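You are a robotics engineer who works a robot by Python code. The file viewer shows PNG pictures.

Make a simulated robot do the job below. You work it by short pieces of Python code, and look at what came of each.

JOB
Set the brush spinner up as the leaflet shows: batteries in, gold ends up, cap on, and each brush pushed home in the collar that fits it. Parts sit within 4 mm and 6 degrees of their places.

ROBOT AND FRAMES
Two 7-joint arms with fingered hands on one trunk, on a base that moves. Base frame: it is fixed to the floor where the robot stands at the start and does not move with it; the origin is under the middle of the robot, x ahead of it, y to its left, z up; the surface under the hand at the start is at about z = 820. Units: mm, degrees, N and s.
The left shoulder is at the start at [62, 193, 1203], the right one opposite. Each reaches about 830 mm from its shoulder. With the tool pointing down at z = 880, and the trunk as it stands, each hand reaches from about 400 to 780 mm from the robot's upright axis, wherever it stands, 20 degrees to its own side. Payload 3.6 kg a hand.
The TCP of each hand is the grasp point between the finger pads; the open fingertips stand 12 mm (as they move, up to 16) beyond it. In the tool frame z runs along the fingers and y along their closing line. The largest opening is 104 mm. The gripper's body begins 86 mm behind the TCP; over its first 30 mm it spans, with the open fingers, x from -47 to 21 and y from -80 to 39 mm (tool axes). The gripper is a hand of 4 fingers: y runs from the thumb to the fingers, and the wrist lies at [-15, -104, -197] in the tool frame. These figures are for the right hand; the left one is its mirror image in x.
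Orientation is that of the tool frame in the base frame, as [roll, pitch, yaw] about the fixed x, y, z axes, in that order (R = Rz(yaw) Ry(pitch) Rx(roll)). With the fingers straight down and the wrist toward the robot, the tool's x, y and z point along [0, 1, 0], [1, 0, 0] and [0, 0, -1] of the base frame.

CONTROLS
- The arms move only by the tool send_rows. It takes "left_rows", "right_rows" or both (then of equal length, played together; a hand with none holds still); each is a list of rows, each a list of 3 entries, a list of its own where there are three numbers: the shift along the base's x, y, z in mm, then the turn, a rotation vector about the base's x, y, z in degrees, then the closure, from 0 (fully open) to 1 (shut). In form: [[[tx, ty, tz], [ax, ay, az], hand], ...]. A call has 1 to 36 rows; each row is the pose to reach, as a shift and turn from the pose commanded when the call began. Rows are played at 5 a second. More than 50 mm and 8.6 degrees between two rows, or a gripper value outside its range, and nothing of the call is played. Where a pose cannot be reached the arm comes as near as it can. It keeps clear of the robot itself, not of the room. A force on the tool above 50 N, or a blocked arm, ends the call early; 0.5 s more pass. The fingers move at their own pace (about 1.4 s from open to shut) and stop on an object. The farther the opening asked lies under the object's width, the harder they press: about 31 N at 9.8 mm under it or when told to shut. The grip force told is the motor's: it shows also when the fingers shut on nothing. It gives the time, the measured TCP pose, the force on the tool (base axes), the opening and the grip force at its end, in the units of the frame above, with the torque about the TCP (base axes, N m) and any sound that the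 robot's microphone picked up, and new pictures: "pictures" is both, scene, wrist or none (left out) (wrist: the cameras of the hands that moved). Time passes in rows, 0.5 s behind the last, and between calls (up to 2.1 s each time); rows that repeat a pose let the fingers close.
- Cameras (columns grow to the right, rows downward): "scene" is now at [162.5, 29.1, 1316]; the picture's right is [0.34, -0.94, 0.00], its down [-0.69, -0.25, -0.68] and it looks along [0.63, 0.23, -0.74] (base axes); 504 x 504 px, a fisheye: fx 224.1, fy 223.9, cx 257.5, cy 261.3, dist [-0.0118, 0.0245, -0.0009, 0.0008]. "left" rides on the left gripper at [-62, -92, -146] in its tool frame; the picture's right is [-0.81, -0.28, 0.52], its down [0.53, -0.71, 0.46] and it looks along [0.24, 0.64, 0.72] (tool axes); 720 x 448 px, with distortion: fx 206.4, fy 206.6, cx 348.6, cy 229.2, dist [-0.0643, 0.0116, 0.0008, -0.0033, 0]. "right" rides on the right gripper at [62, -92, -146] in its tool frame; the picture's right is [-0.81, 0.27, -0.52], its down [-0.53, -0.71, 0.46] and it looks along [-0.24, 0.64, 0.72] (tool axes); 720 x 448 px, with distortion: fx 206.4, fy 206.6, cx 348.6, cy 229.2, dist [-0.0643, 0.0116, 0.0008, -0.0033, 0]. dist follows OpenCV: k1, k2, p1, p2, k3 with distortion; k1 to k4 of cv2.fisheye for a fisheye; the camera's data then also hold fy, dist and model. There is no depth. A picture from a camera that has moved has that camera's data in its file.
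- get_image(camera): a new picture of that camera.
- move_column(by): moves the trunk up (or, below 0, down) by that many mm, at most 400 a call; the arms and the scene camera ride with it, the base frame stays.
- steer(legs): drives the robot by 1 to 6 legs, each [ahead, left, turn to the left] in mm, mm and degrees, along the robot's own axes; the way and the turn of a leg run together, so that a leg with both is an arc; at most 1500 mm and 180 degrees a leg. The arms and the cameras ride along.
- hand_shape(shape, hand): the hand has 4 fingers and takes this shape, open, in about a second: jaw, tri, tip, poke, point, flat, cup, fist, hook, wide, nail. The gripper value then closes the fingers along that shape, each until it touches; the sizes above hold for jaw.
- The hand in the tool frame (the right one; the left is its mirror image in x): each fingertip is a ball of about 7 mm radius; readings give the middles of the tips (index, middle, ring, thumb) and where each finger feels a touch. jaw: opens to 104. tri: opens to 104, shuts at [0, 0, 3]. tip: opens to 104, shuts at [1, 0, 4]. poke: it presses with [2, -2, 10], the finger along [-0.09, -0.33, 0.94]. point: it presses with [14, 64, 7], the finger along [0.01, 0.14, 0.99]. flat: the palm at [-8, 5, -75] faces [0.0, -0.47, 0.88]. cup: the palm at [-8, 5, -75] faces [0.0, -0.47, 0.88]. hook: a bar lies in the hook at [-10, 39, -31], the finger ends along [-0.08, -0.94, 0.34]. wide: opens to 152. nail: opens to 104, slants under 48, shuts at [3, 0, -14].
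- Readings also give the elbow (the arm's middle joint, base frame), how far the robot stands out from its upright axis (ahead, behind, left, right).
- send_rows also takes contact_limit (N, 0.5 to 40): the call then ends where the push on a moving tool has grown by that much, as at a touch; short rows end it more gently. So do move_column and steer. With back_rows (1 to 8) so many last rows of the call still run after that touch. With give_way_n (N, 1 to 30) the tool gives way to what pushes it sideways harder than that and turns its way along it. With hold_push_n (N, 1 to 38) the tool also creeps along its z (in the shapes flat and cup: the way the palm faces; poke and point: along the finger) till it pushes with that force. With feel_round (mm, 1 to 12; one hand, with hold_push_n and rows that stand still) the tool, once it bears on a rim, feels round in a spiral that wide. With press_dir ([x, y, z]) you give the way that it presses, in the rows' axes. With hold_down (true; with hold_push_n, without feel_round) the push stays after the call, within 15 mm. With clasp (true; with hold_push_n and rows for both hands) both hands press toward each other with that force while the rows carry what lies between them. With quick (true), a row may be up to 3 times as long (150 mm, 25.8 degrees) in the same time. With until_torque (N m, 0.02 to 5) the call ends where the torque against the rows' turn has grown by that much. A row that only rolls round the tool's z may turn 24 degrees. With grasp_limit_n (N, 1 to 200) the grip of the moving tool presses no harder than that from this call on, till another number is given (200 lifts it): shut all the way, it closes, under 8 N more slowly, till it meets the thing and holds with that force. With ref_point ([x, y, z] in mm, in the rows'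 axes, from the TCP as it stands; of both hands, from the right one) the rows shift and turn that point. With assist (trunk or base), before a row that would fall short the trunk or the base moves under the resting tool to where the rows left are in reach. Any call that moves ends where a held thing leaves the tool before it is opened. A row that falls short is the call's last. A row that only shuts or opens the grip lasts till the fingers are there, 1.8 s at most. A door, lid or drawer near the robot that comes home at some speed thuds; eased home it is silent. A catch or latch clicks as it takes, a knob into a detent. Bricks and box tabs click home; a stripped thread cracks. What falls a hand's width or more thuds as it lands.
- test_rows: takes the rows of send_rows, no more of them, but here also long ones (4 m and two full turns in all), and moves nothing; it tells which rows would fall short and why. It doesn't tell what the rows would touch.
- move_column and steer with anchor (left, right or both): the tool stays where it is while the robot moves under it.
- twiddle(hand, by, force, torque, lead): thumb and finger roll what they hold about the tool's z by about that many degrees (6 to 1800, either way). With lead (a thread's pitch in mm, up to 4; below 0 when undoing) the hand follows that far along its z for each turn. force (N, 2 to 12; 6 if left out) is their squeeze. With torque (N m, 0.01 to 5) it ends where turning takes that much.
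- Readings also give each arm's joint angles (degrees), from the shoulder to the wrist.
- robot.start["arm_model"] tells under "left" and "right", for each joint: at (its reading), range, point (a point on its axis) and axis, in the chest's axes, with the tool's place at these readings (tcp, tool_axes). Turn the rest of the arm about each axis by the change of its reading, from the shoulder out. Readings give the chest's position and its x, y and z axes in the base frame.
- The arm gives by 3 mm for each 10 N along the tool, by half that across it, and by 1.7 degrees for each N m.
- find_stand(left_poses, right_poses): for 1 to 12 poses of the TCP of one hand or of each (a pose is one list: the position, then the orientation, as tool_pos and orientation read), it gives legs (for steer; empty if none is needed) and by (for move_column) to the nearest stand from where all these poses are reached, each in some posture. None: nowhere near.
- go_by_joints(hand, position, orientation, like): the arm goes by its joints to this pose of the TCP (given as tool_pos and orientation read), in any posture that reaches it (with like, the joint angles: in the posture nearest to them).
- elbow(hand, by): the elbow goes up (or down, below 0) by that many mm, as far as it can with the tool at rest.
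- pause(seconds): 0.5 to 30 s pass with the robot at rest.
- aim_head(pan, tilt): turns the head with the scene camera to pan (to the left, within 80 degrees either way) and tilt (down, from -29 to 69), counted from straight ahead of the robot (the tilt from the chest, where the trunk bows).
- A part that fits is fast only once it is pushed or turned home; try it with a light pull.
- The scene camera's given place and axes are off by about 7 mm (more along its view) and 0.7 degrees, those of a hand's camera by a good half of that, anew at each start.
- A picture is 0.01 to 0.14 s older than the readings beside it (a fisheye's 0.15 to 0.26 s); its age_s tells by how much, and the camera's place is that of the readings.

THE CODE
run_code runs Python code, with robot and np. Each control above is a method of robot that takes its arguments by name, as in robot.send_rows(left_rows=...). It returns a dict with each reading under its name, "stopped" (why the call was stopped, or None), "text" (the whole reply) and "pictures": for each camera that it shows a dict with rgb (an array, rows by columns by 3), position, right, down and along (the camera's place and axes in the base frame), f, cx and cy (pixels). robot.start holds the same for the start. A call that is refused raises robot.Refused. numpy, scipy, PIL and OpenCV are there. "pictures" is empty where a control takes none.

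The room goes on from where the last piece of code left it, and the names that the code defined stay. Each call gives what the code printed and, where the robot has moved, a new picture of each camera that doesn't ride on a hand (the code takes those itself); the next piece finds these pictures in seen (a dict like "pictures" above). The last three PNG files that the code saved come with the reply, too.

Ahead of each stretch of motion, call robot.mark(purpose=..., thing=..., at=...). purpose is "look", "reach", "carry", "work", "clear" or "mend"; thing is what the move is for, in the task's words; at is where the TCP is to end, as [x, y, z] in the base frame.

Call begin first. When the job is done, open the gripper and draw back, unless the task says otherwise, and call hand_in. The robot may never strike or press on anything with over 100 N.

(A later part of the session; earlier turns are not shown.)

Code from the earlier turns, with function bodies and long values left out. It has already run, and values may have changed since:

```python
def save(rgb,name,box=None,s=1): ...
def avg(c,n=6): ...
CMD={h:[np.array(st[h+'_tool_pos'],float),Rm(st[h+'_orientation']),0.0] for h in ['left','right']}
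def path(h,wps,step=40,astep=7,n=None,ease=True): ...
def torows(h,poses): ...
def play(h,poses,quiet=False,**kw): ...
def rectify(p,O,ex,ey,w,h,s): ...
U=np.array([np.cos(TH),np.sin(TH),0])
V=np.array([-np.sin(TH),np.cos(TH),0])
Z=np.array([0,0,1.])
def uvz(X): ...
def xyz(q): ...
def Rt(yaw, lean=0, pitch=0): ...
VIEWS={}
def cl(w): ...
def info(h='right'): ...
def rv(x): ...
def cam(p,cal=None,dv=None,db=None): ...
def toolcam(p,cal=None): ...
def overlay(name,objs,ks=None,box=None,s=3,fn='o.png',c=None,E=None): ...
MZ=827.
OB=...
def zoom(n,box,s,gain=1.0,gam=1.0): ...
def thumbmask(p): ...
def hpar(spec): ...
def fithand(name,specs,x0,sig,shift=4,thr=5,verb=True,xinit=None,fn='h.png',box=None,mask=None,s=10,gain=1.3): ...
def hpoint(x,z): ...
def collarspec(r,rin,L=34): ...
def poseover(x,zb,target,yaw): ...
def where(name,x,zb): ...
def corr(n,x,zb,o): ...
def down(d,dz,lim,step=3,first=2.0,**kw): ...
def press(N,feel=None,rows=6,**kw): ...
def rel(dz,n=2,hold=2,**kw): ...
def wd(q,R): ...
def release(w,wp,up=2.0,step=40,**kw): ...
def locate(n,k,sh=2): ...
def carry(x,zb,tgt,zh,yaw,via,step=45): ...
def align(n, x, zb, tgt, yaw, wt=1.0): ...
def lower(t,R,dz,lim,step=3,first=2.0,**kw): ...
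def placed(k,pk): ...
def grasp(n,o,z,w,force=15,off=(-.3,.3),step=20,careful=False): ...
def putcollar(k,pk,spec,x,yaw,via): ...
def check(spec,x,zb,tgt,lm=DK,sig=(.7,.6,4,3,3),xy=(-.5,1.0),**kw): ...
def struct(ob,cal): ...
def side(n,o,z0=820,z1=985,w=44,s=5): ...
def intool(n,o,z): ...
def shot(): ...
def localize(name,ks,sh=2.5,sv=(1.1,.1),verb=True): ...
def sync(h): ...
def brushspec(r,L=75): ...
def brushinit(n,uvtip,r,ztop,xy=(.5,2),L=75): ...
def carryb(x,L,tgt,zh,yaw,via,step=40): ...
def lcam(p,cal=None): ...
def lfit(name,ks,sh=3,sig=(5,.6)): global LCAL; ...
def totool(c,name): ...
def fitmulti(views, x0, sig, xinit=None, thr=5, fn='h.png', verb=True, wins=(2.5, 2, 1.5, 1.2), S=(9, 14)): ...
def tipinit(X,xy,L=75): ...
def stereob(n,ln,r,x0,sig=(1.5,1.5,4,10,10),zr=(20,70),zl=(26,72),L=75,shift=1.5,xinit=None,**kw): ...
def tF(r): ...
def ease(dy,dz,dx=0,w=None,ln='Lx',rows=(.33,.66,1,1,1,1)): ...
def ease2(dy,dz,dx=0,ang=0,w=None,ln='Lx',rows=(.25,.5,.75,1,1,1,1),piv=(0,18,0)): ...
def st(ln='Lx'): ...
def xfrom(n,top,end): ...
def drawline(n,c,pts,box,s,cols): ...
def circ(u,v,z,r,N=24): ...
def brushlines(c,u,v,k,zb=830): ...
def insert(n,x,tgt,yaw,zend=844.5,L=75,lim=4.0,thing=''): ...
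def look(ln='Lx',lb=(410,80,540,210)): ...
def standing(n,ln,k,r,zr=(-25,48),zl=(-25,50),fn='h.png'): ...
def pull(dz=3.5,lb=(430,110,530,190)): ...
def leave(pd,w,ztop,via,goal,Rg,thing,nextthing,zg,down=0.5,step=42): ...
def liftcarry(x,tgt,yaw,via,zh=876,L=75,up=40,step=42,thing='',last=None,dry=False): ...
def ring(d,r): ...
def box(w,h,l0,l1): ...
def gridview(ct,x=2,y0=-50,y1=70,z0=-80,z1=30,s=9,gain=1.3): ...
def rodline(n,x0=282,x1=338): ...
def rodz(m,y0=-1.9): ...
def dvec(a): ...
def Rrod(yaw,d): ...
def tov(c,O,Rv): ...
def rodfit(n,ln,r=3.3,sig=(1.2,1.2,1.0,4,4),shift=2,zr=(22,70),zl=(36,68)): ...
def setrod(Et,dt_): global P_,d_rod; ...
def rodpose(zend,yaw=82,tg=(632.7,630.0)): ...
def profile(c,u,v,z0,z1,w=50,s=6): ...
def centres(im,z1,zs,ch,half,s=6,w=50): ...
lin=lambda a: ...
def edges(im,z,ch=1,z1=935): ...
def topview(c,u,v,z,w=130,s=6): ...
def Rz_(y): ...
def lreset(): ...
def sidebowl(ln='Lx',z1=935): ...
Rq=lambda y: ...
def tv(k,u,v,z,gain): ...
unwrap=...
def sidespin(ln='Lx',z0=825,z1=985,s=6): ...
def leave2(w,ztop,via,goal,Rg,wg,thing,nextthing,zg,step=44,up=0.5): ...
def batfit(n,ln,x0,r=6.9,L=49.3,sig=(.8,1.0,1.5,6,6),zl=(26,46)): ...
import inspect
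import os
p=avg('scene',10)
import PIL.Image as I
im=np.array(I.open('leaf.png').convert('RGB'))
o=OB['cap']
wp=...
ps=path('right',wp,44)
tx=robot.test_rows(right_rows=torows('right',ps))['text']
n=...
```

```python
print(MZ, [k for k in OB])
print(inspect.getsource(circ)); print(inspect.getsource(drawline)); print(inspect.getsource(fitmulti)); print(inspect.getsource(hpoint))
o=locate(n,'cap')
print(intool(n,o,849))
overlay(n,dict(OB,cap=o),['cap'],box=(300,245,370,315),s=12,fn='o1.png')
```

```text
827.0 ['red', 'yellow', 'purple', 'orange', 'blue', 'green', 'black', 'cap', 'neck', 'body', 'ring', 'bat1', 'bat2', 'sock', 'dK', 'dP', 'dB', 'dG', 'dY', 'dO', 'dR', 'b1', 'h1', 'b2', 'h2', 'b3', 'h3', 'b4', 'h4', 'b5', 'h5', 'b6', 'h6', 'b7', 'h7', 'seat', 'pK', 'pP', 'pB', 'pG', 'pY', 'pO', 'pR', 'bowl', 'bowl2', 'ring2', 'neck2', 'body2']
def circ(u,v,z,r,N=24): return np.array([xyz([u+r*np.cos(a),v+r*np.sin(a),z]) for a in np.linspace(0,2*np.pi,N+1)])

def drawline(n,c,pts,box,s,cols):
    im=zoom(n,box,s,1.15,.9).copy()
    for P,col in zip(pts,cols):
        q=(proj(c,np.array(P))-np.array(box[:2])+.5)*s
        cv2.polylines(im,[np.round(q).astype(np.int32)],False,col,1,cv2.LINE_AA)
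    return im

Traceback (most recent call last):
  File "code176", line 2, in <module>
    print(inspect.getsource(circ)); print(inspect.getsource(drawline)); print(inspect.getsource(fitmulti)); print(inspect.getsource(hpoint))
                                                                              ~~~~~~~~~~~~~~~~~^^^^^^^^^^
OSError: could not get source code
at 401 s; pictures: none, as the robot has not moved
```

```python
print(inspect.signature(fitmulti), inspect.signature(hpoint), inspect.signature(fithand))
o=locate(n,'cap')
print(intool(n,o,849))
c=cam(VIEWS[n])
im=drawline(n,c,[circ(o['u'],o['v'],853.3,16),circ(o['u'],o['v'],827,16),circ(o['u'],o['v'],830,16)],(300,245,370,315),13,[(0,255,255),(255,0,255),(255,255,0)])
save(im,'o1.png')
```

```text
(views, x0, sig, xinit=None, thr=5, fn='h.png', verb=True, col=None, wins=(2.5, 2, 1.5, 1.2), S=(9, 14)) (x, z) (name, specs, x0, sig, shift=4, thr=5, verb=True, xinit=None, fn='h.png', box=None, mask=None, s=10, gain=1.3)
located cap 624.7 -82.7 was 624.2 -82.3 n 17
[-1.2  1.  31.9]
at 401 s; pictures: o1.png
```

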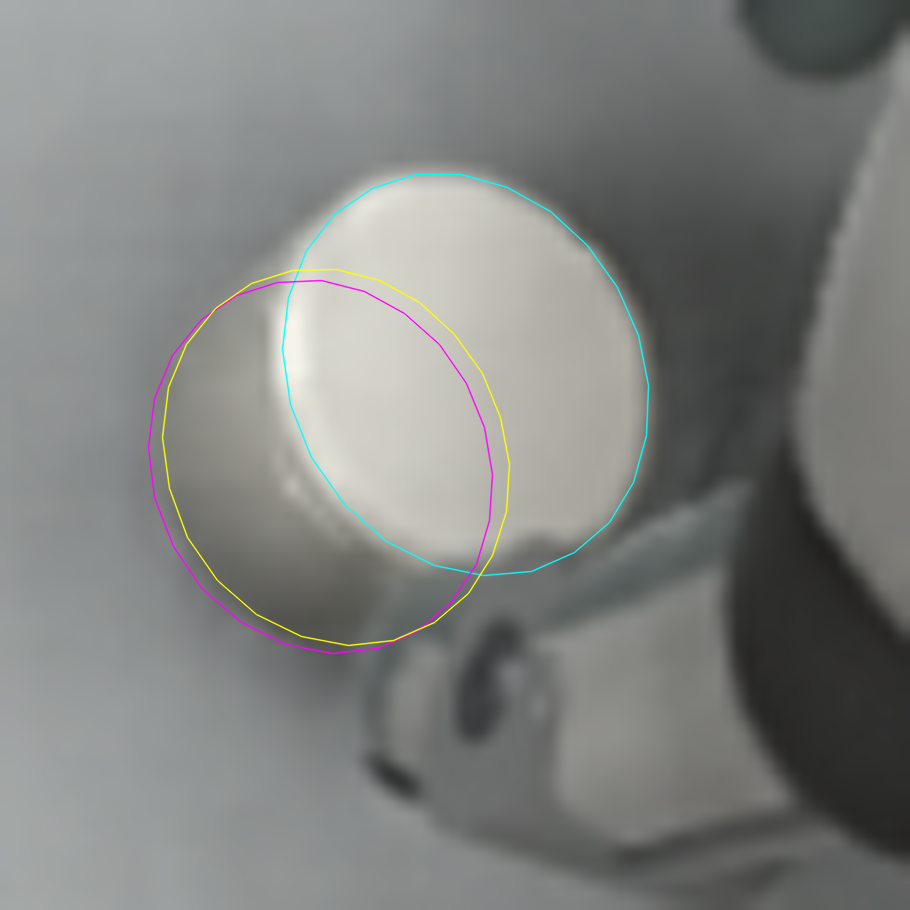

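```python
robot.mark(purpose='reach',thing='cap',at=xyz([o['u'],o['v'],850]).tolist())
r=grasp(n,o,850,21,force=18,off=(0,.3),step=14)
n=shot(); save(zoom(n,(280,205,400,325),7,1.2,.85),'o1.png')
```

```text
offset [ 0.1  0.5 -1.1] [0.19, 0.1, 0.45]
t 403.2 stopped None []
  right [627.9, 39.9, 850.8] [179.9, -0.1, 91.6] F [-0.7, 0.1, -0.4] T [-0.01, 0.03, 0.01] w 27.6 g 17.6 elb [329.6, -111.8, 1209.1]
tcp [623.5 -83.9 850.8] cmd [624.4 -82.7 850. ] elbow [ 301.3 -174.2 1209.1] q [86.5, 99.1, -96.9, 109.8, 37.8, -34.1, 72.6] tips [[8.0, 20.8, 3.1], [-8.7, 20.6, 3.0], [-24.8, -7.1, -61.8], [-0.2, -20.6, 2.2]] {'right_touch': [[6.4, 16.2, 2.8], [-6.6, 16.2, 3.3], None, [-0.1, -15.0, 2.2]]}
at 403 s; pictures: scene, o1.png
```

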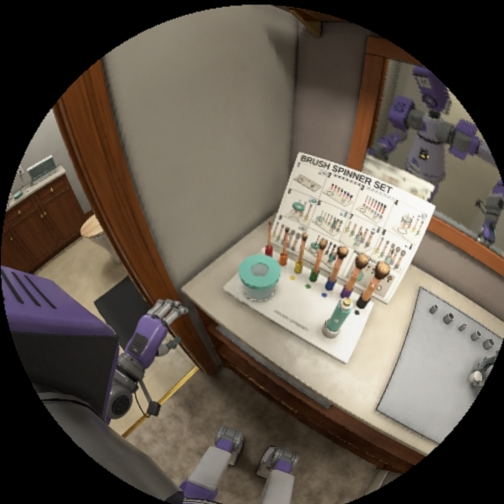

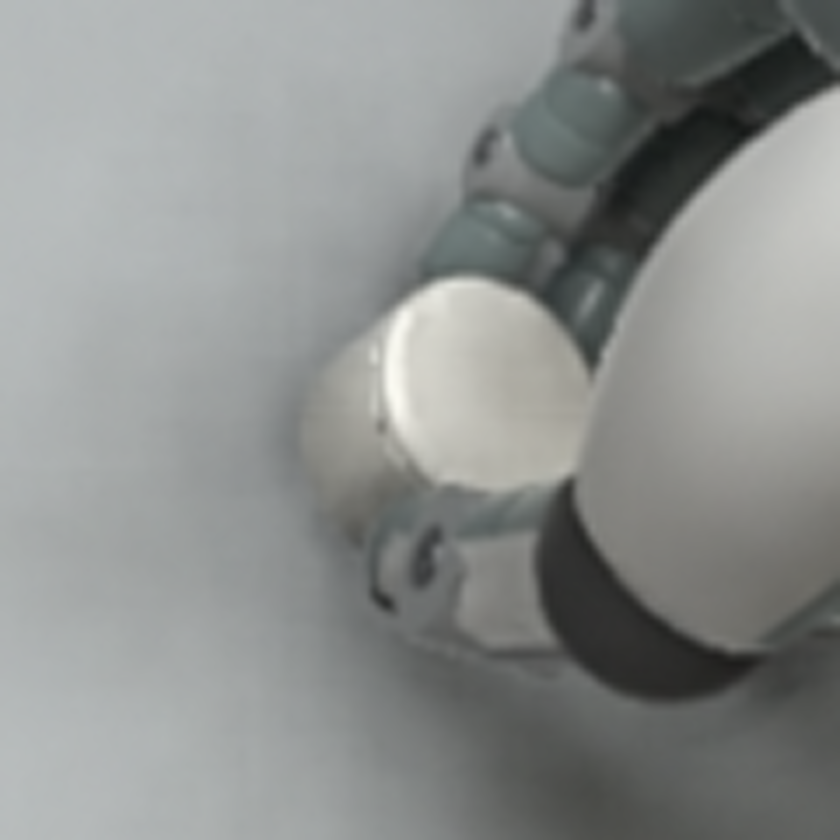

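```python
nC=n
xc=np.array([0,1.2,-7.5,0,0]); LC=26.
print(hpoint(xc,0),hpoint(xc,LC))
c=cam(VIEWS[n]); w0,_=where(n,xc,0); w1,_=where(n,xc,LC); print(w0,w1)
im=drawline(n,c,[circ(w0[0],w0[1],w0[2]-.7,16),circ(w1[0],w1[1],w1[2],16)],(305,230,380,305),12,[(0,255,255),(255,0,255)])
save(im,'o2.png')
r=liftcarry(xc,{'u':529.9,'v':364.6},30,[([620,-30,935],-5),([605,90,985],5),([578,215,1008],17),([550,305,1010],26)],zh=973,L=LC,up=40,thing='cap',last=Z*6-V*20+U*5)
n=look(); save(sidespin('Lx',900,1030,6),'o3.png')
```

```text
(array([ 0. ,  1.2, -4. ]), array([0., 0., 1.])) (array([ 0. ,  1.2, 22. ]), array([0., 0., 1.]))
[625.  -83.7 855.4] [625.  -83.7 829.4]
t 407.4 stopped None []
  right [445.2, 461.7, 995.5] [179.6, -0.2, 131.1] F [0.0, 0.2, 1.1] T [0.0, 0.04, 0.01] w 27.2 g 18.5 elb [502.2, 120.8, 1151.5]
tcp [527.  365.5 995.5] cmd [528.9 364.  995. ] elbow [ 516.1   20.1 1151.5] q [101.3, 42.4, -78.1, 136.6, 48.0, -91.5, 77.1] tips [[8.3, 20.3, 3.0], [-8.7, 20.6, 3.0], [-25.1, -3.4, -65.7], [-0.2, -20.6, 2.2]] {'right_touch': [[7.4, 17.7, 2.9], [-6.4, 14.9, 3.0], None, [-0.4, -15.3, 1.9]]}
at 407 s; pictures: scene, o2.png, o1.png, o3.png
```

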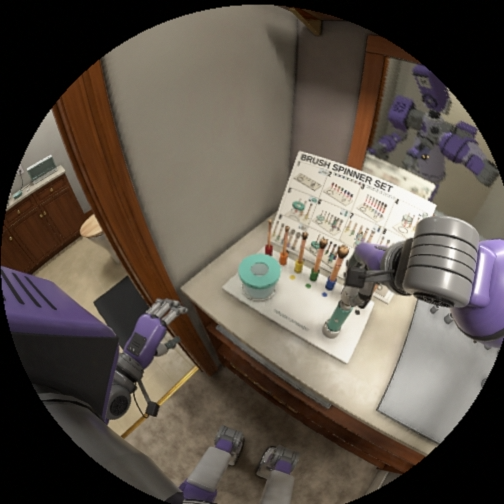

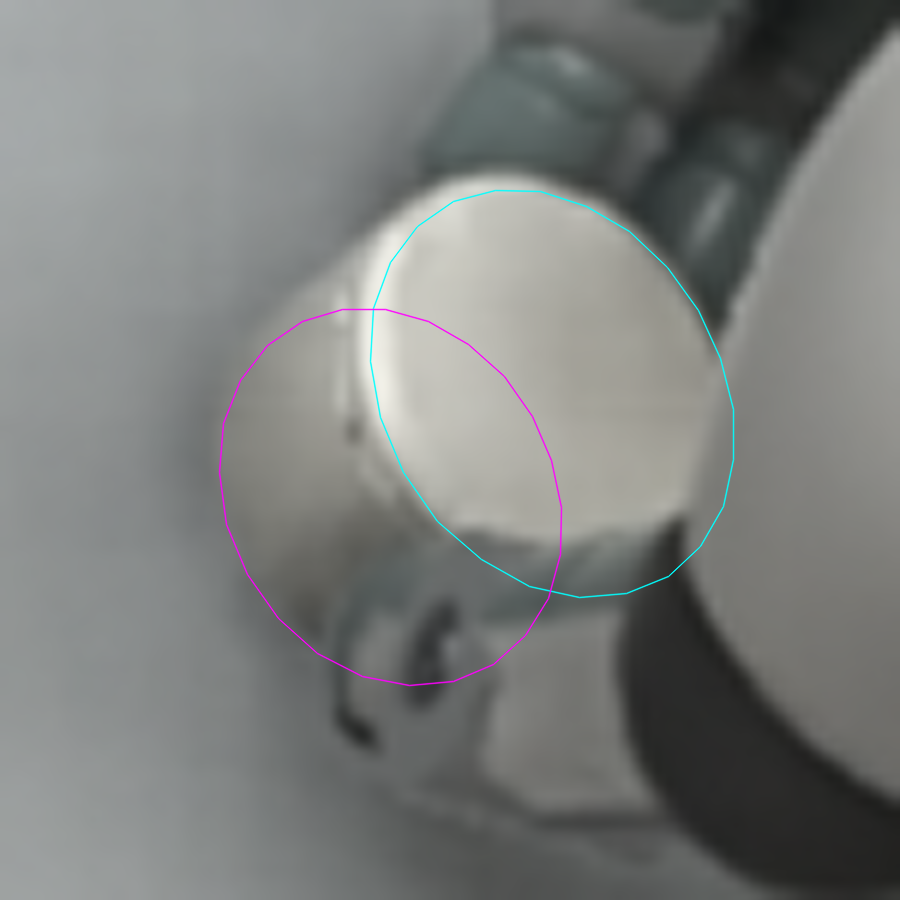

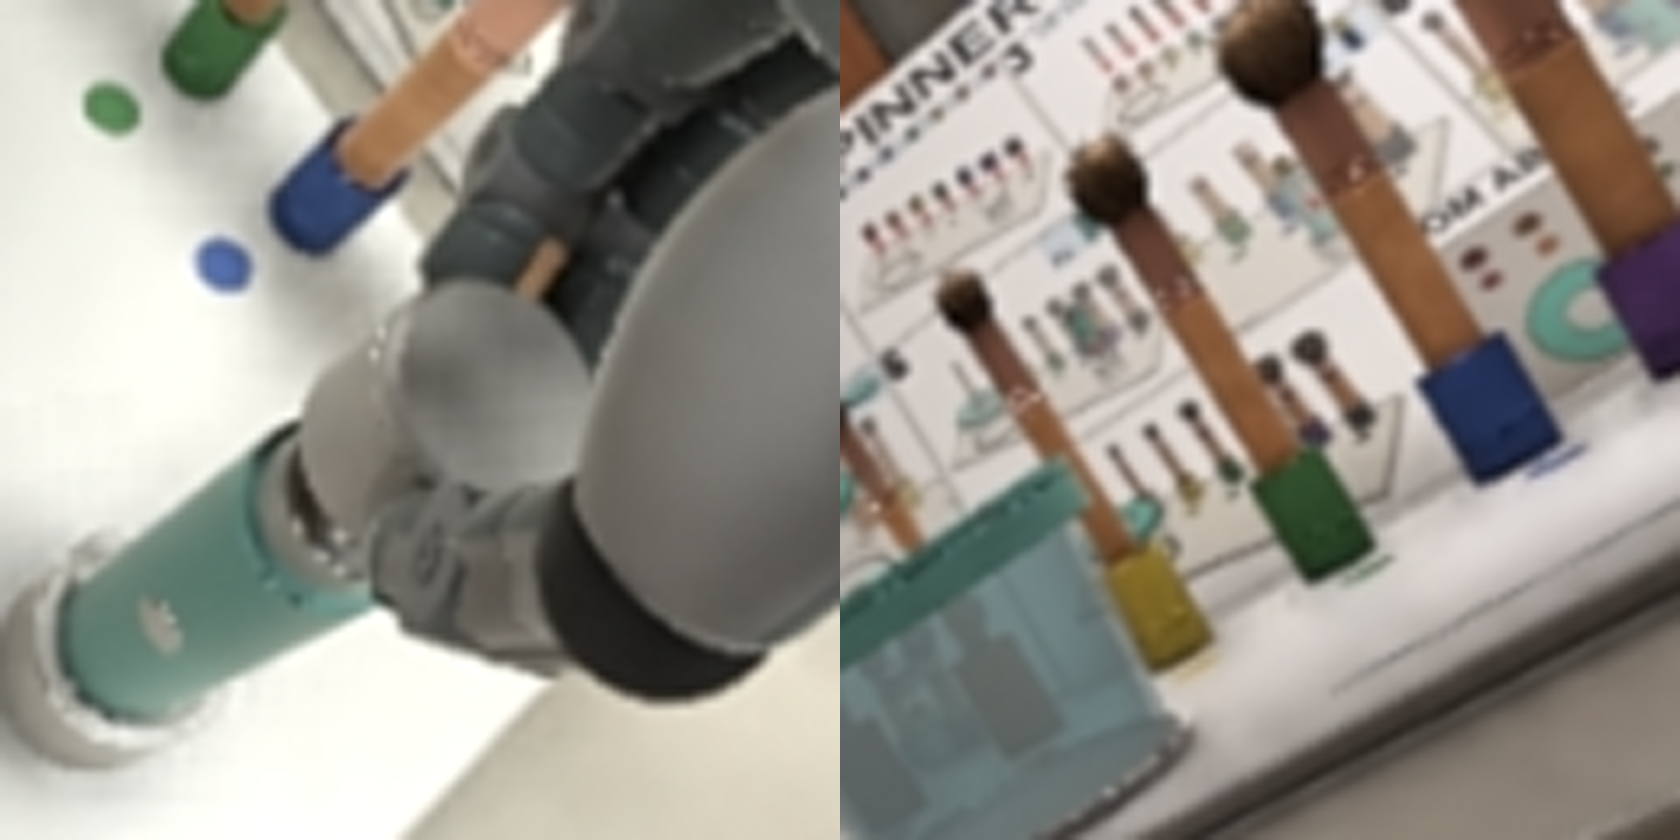

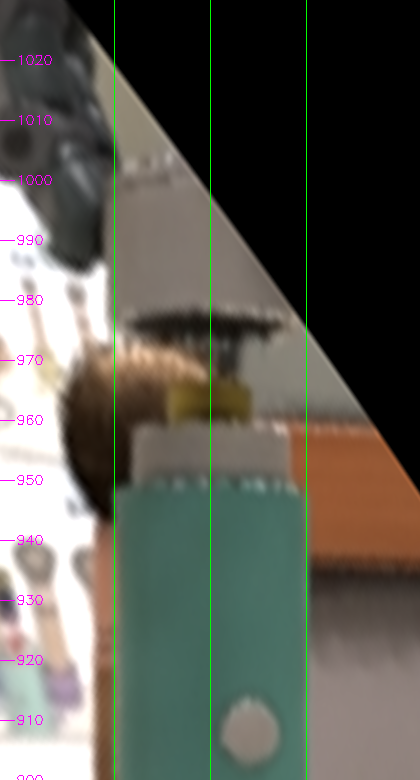

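```python
localize(n,['dY','dG','dB','dP','blue','green','yellow','sock','body2'])
lreset(); lfit('Lx',['green','blue','purple','yellow','sock'],sig=(2,.25))
bd=locate(n,'body2')
def capfit(n,ln,x0,r=16.0,L=26.,sig=(.8,1.0,2,3,3)):
    cl_=totool(lcam(VIEWS[ln]),n); cr=toolcam(VIEWS[n]); m=thumbmask(VIEWS[n])
    sr=[('l',r,6,L-2),('near',r-.2,L-.2),('far',r-.4,0.8)]; sl=[('l',r,14,L-1)]
    x=fitmulti([(cr,sr,m,2),(cl_,sl,None,2)],x0,list(sig)); w,a=where(n,x,L); print('end',np.round(w,1),'tilt',np.round(np.degrees(a[:2]),1)); return x
xc2=capfit(n,'Lx',[0.5,1.5,-9,0,0]); print(xc2)
save(sidespin('Lx',930,1010,10),'o3.png')
```

```text
localized on 8 [1.09, -0.32, -0.08, -0.04, -0.0, 0.01]
left cam [-1.78, 3.13, 0.11, -0.23, -0.2, -0.16] n 182 med 0.13
located body2 531.4 364.3 was 530.2 364.5 n 12
stereo [0.9, 2.17, -7.37, -1.03, 0.48] sd [0.4 0.6 0.9 2.1 1.9] n [np.int64(28), np.int64(8)] med 0.28
end [529.3 366.4 973.6] tilt [0.9 1.2]
[ 0.9  2.2 -7.4 -1.   0.5]
at 407 s; pictures: h.png, o3.png
```

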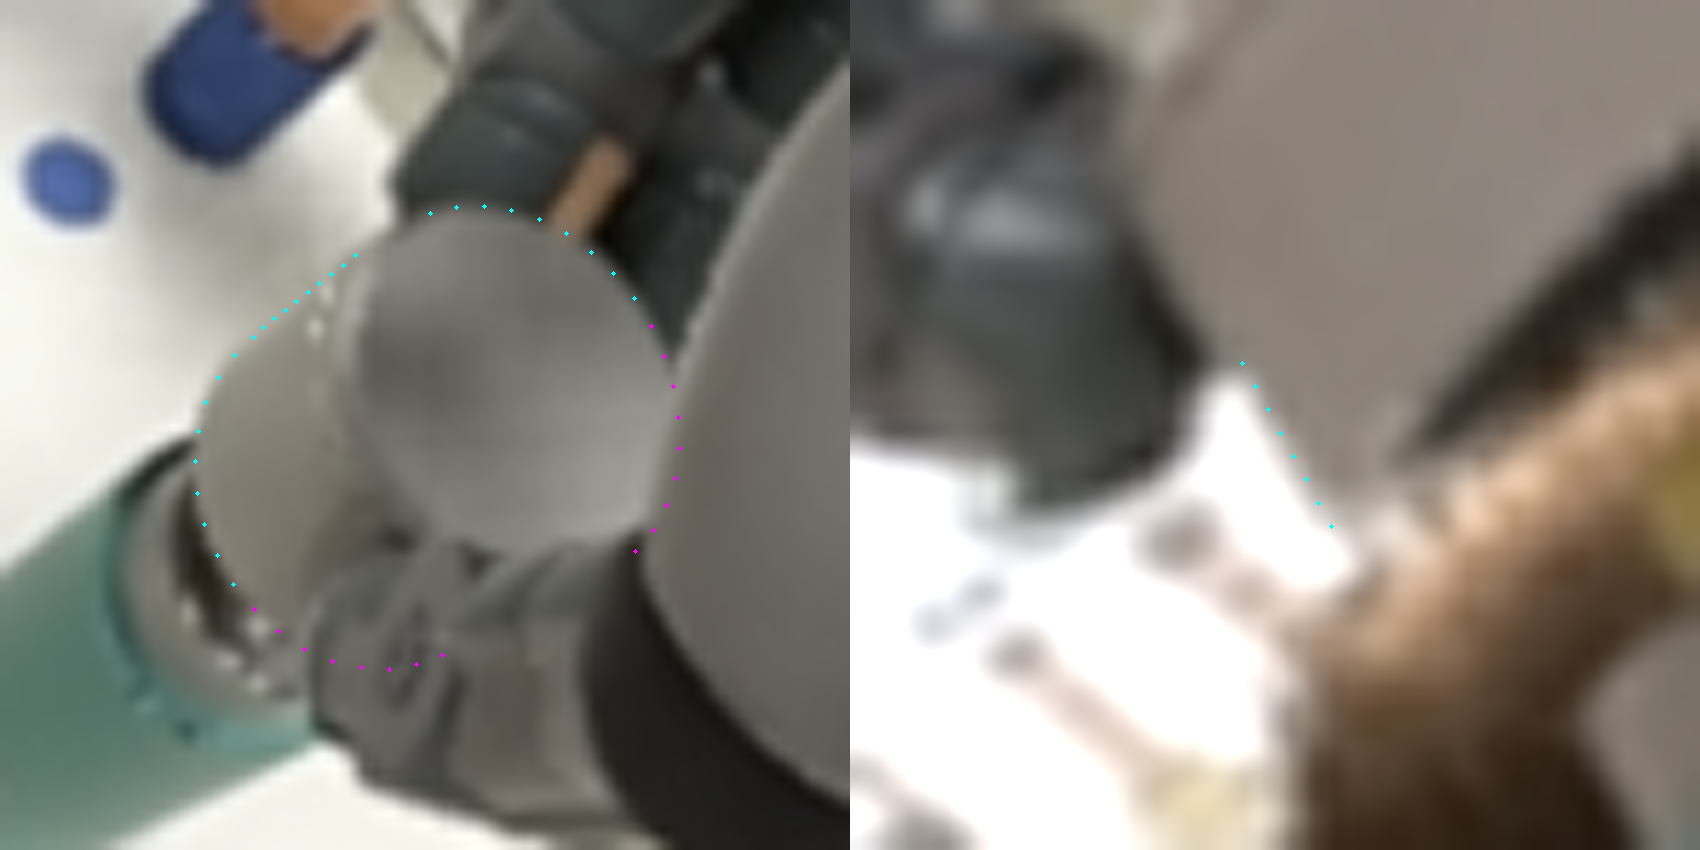

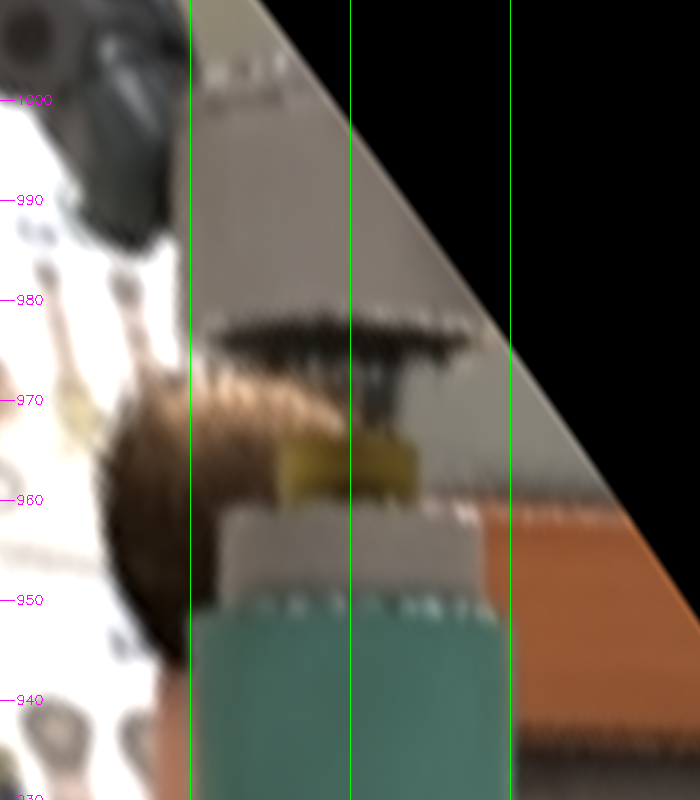

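```python
def capfit(n,ln,x0,r=16.0,L=24.,sig=(.8,1.0,2,3,3),rin=13.4):
    cl_=totool(lcam(VIEWS[ln]),n); cr=toolcam(VIEWS[n]); m=thumbmask(VIEWS[n])
    sr=[('l',r,6,L-2),('near',r-.2,L-.2),('far',r-.4,0.8)]; sl=[('l',r,14,L-1),('c',rin,L)]
    x=fitmulti([(cr,sr,m,2),(cl_,sl,None,2)],x0,list(sig)); w,a=where(n,x,L); print('L',L,'end',np.round(w,1),'tilt',np.round(np.degrees(a[:2]),1)); return x
for L_c in (23,25,24):
    xc2=capfit(n,'Lx',[0.9,2,-7.5+(24-L_c),0,0],L=L_c); print(xc2)
c=cam(VIEWS[n])
im=drawline(n,c,[circ(530.2,364.5,958.6,13.3),circ(530.2,364.5,948.5,13.3),circ(530.2,364.5,948,16)],(305,250,355,300),18,[(0,255,255),(255,0,255),(255,255,0)])
save(im,'o2.png')
```

```text
stereo [1.08, 2.48, -6.19, -0.56, -0.24] sd [0.3 0.3 0.2 1.1 1. ] n [np.int64(25), np.int64(43)] med 0.22
L 23 end [529.4 366.4 975.4] tilt [0.9 0.4]
[ 1.1  2.5 -6.2 -0.6 -0.2]
stereo [1.45, 1.78, -7.91, -0.89, 0.38] sd [0.3 0.3 0.2 1.1 1. ] n [np.int64(27), np.int64(43)] med 0.32
L 25 end [528.6 366.6 975.1] tilt [0.8 1.1]
[ 1.4  1.8 -7.9 -0.9  0.4]
stereo [1.36, 2.05, -7.04, -0.84, 0.12] sd [0.3 0.3 0.2 1.1 1. ] n [np.int64(25), np.int64(42)] med 0.32
L 24 end [528.9 366.5 975.3] tilt [0.9 0.8]
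[ 1.4  2.  -7.  -0.8  0.1]
at 407 s; pictures: h.png, o2.png
```

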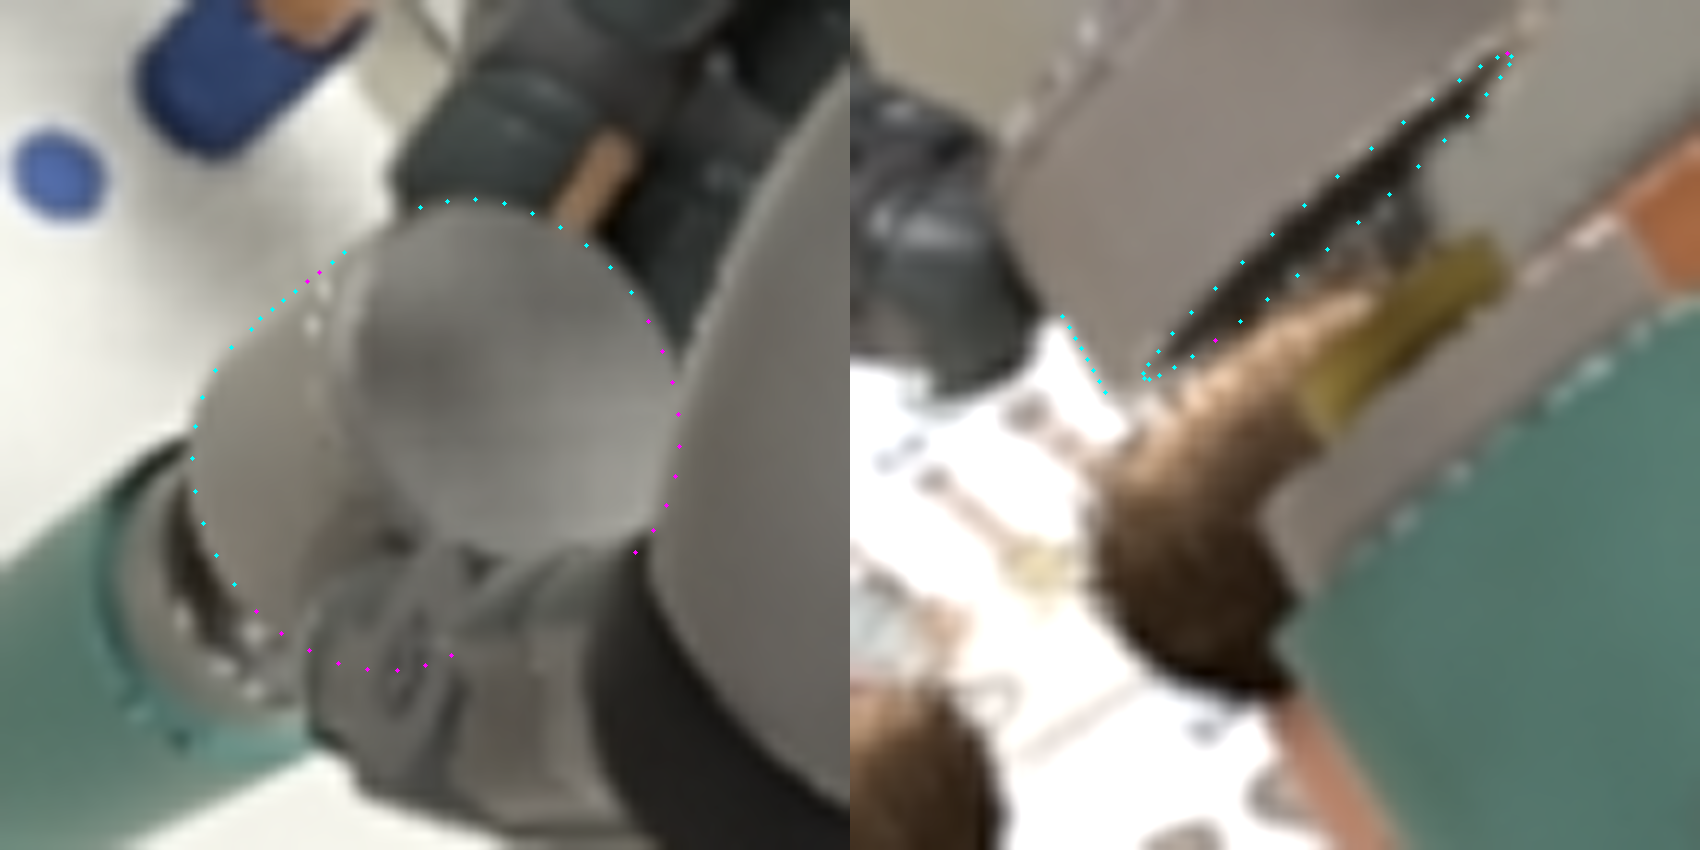

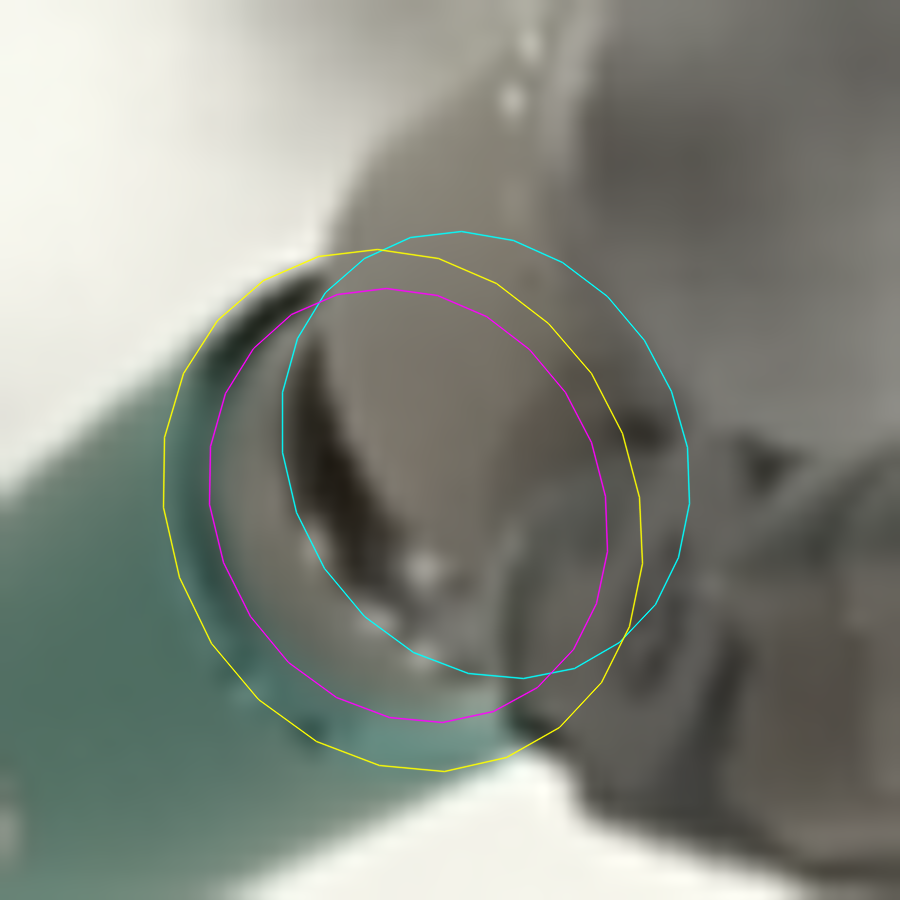

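```python
LC=23.; xc2=np.array([1.1,2.4,-6.2,-0.5,-0.2])
t,R,z=align(n,xc2,LC,{'u':530.3,'v':364.8},30); c_=CMD['right'][2]
print(uvz(t)-uvz(CMD['right'][0]),z)
robot.mark(purpose='carry',thing='cap',at=(t-Z*(z-949)).tolist())
D=z-961.5
r=play('right',[(t-Z*d,R,c_) for d in (3,8,12,D)]); info()
n=look(); 
localize(n,['dY','dG','dB','dP','blue','green','yellow','sock','body2'])
lreset(); lfit('Lx',['green','blue','purple','yellow','sock'],sig=(2,.25))
save(sidespin('Lx',930,1010,10),'o3.png')
```

```text
offset [-1.4  0.1  0.7] [0.36, -0.2, -0.17]
[ 1.3 -1.4  0. ] 975.4293356161006
t 408.4 stopped None []
  right [449.0, 460.2, 980.9] [-179.4, 0.1, 131.3] F [-0.1, -0.2, 0.3] T [0.01, 0.02, 0.04] w 27.2 g 18.0 elb [500.8, 119.2, 1143.6]
tcp [530.5 363.3 980.9] cmd [528.8 362.7 981.8] elbow [ 514.4   18.8 1143.6] q [99.8, 42.9, -78.9, 135.5, 46.8, -90.2, 76.1] tips [[8.3, 20.3, 3.0], [-8.7, 20.6, 3.0], [-25.1, -3.4, -65.7], [-0.2, -20.6, 2.2]] {'right_touch': [[6.6, 16.6, 2.2], [-5.8, 16.7, 2.8], None, [-0.3, -14.7, 1.7]]}
localized on 8 [0.79, -0.44, -0.17, -0.01, 0.01, 0.02]
left cam [-1.92, 3.09, -0.15, -0.23, -0.24, -0.18] n 183 med 0.15
at 408 s; pictures: scene, o1.png, o3.png
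```

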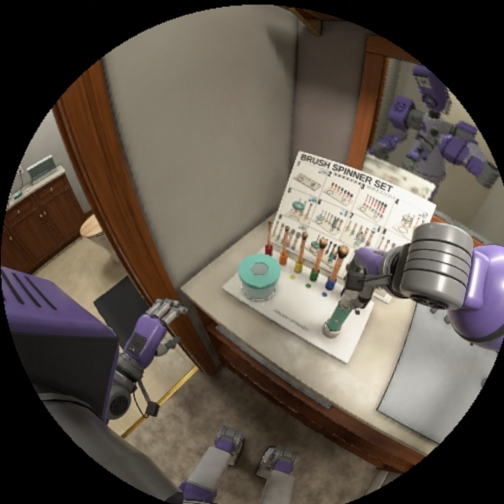

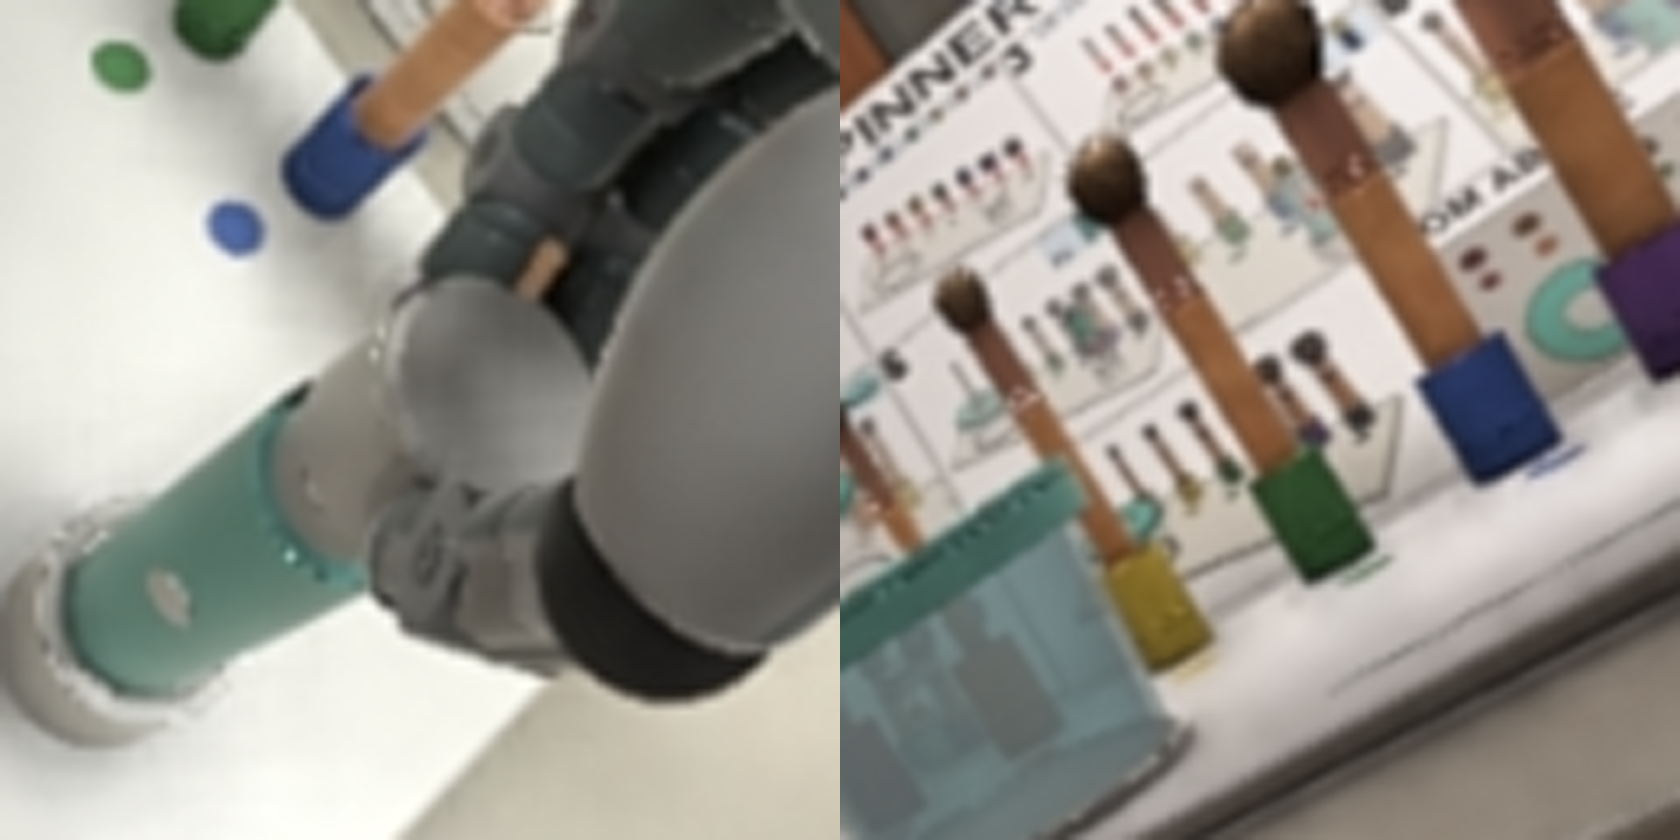

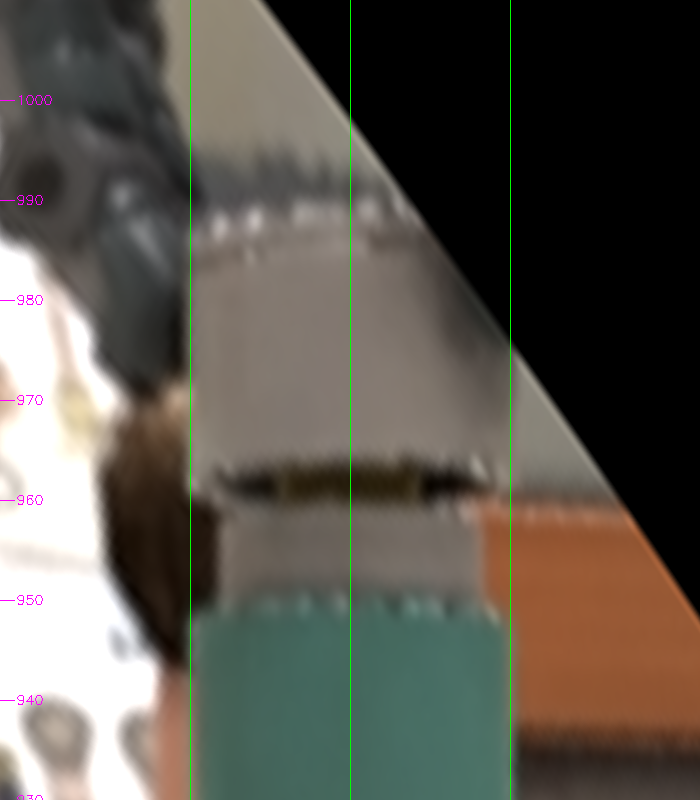

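```python
print(where(n,xc2,LC))
xc3=capfit(n,'Lx',xc2,L=23.5)
c=cam(VIEWS[n]); w1,_=where(n,xc3,23.5)
im=drawline(n,c,[circ(530.2,364.5,948.5,13.3),circ(530.2,364.5,948,16),circ(w1[0],w1[1],w1[2],16),circ(530.2,364.5,w1[2],16)],(305,245,355,295),18,[(255,0,255),(255,255,0),(0,255,255),(255,0,0)])
save(im,'o2.png')
a=unwrap(c,530.2,364.5,17,895,922,a0=140,a1=230,s=10); b=unwrap(lcam(VIEWS['Lx']),530.2,364.5,17,895,922,a0=140,a1=230,s=10)
save(np.vstack([a,b]),'o3.png')
```

```text
(array([532.5, 363.9, 961.2]), array([ 0., -0., -1.]))
stereo [1.13, 2.25, -7.34, 0.14, 0.53] sd [0.3 0.3 0.2 1.  1. ] n [np.int64(24), np.int64(41)] med 0.21
L 23.5 end [532.1 364.  961.9] tilt [-0.8  0. ]
at 408 s; pictures: h.png, o2.png, o3.png
```

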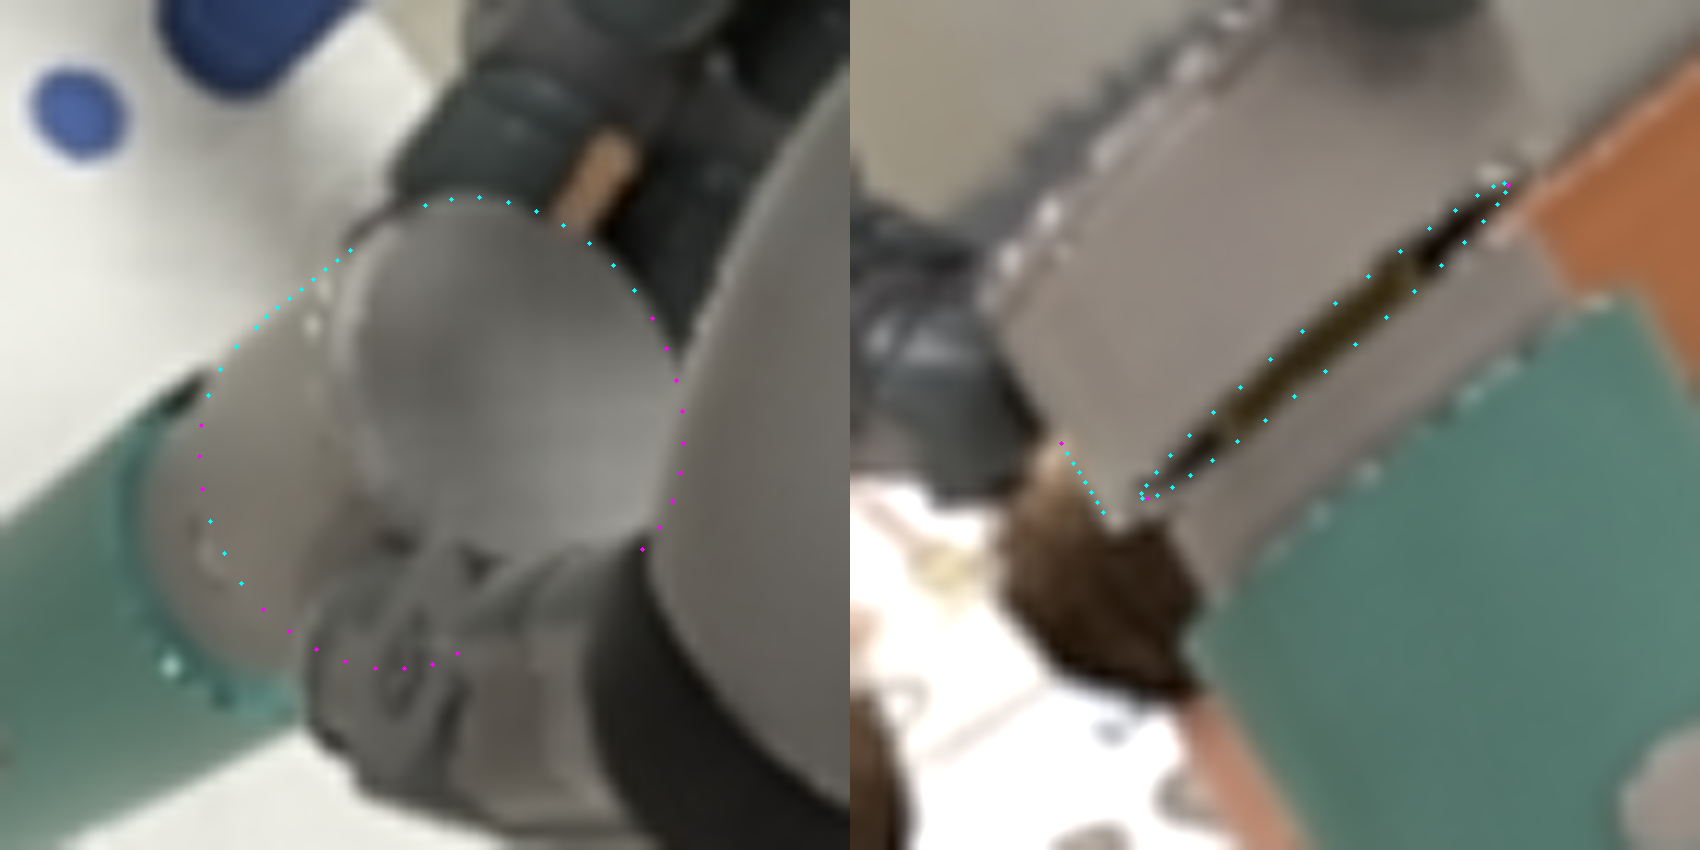

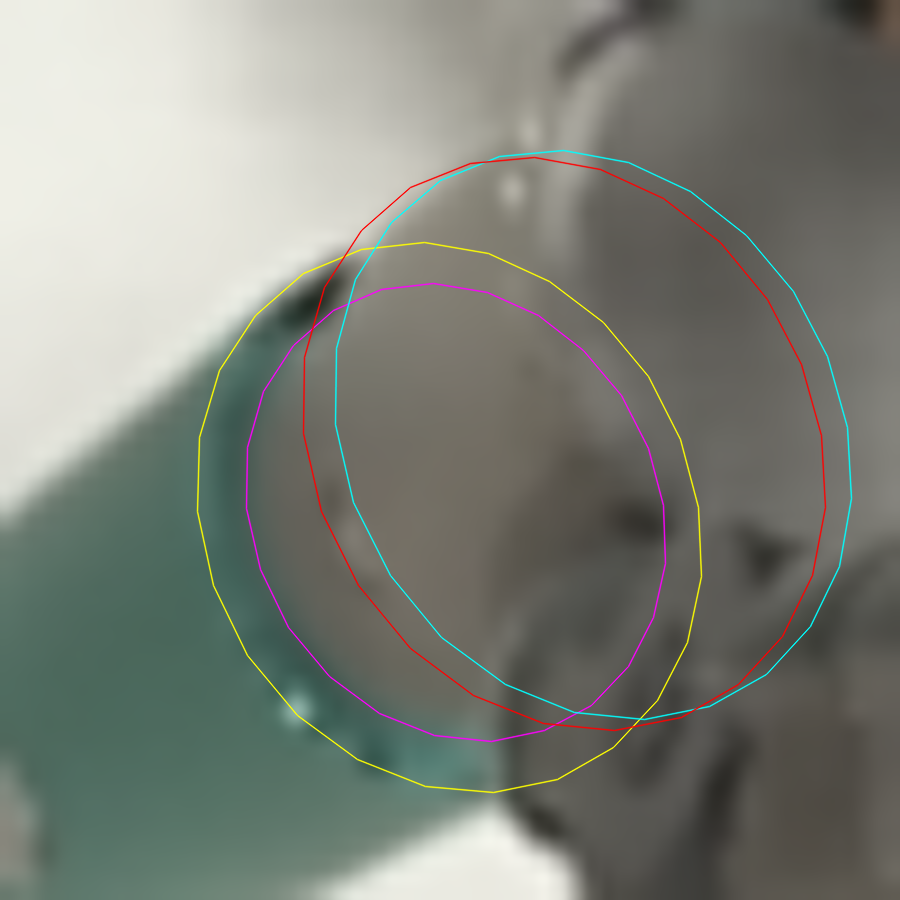

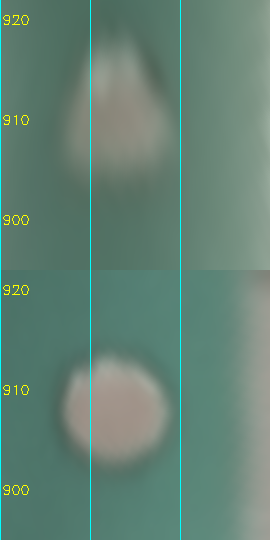

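```python
p0,R,c_=CMD['right']
sh=-1.8*U+.7*V
R=rv([0,0,0])@R
robot.mark(purpose='work',thing='cap onto the spinner',at=(p0+sh-Z*13).tolist())
zs=[0.3,1.2,2.5,4,6,8,10,12,13.5,15]
r=play('right',[(p0+sh-Z*d,R,c_) for d in zs],contact_limit=6); info()
print([l for l in r['text'].split('\n') if not l.startswith(('left','right_','clock','trunk','robot','stands','chest','head','right j'))])
n=look(); save(sidespin('Lx',930,1010,10),'o3.png')
```

```text
t 410.5 stopped stopped in row 8 (right hand): the force on the tool changed by as much as was asked; the commanded pose now lies on the row's line, as far along as the tool got []
  right [446.3, 458.7, 977.9] [-179.4, 0.0, 131.3] F [-0.3, -0.8, -0.5] T [-0.02, 0.01, 0.0] w 27.5 g 18.4 elb [501.3, 119.0, 1140.7]
tcp [527.5 362.4 977.9] cmd [527.5 362.4 977.9] elbow [ 514.9   18.5 1140.7] q [99.0, 42.8, -79.2, 135.8, 45.9, -90.3, 76.4] tips [[8.3, 20.3, 3.0], [-8.7, 20.6, 3.0], [-25.1, -3.4, -65.7], [-0.2, -20.6, 2.2]] {'right_touch': [[6.6, 15.9, 2.9], [-5.9, 15.4, 2.4], None, [-0.7, -15.4, 1.6]]}
["stopped in row 8 (right hand): the force on the tool changed by as much as was asked; the commanded pose now lies on the row's line, as far along as the tool got"]
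at 410 s; pictures: scene, o1.png, o3.png
```

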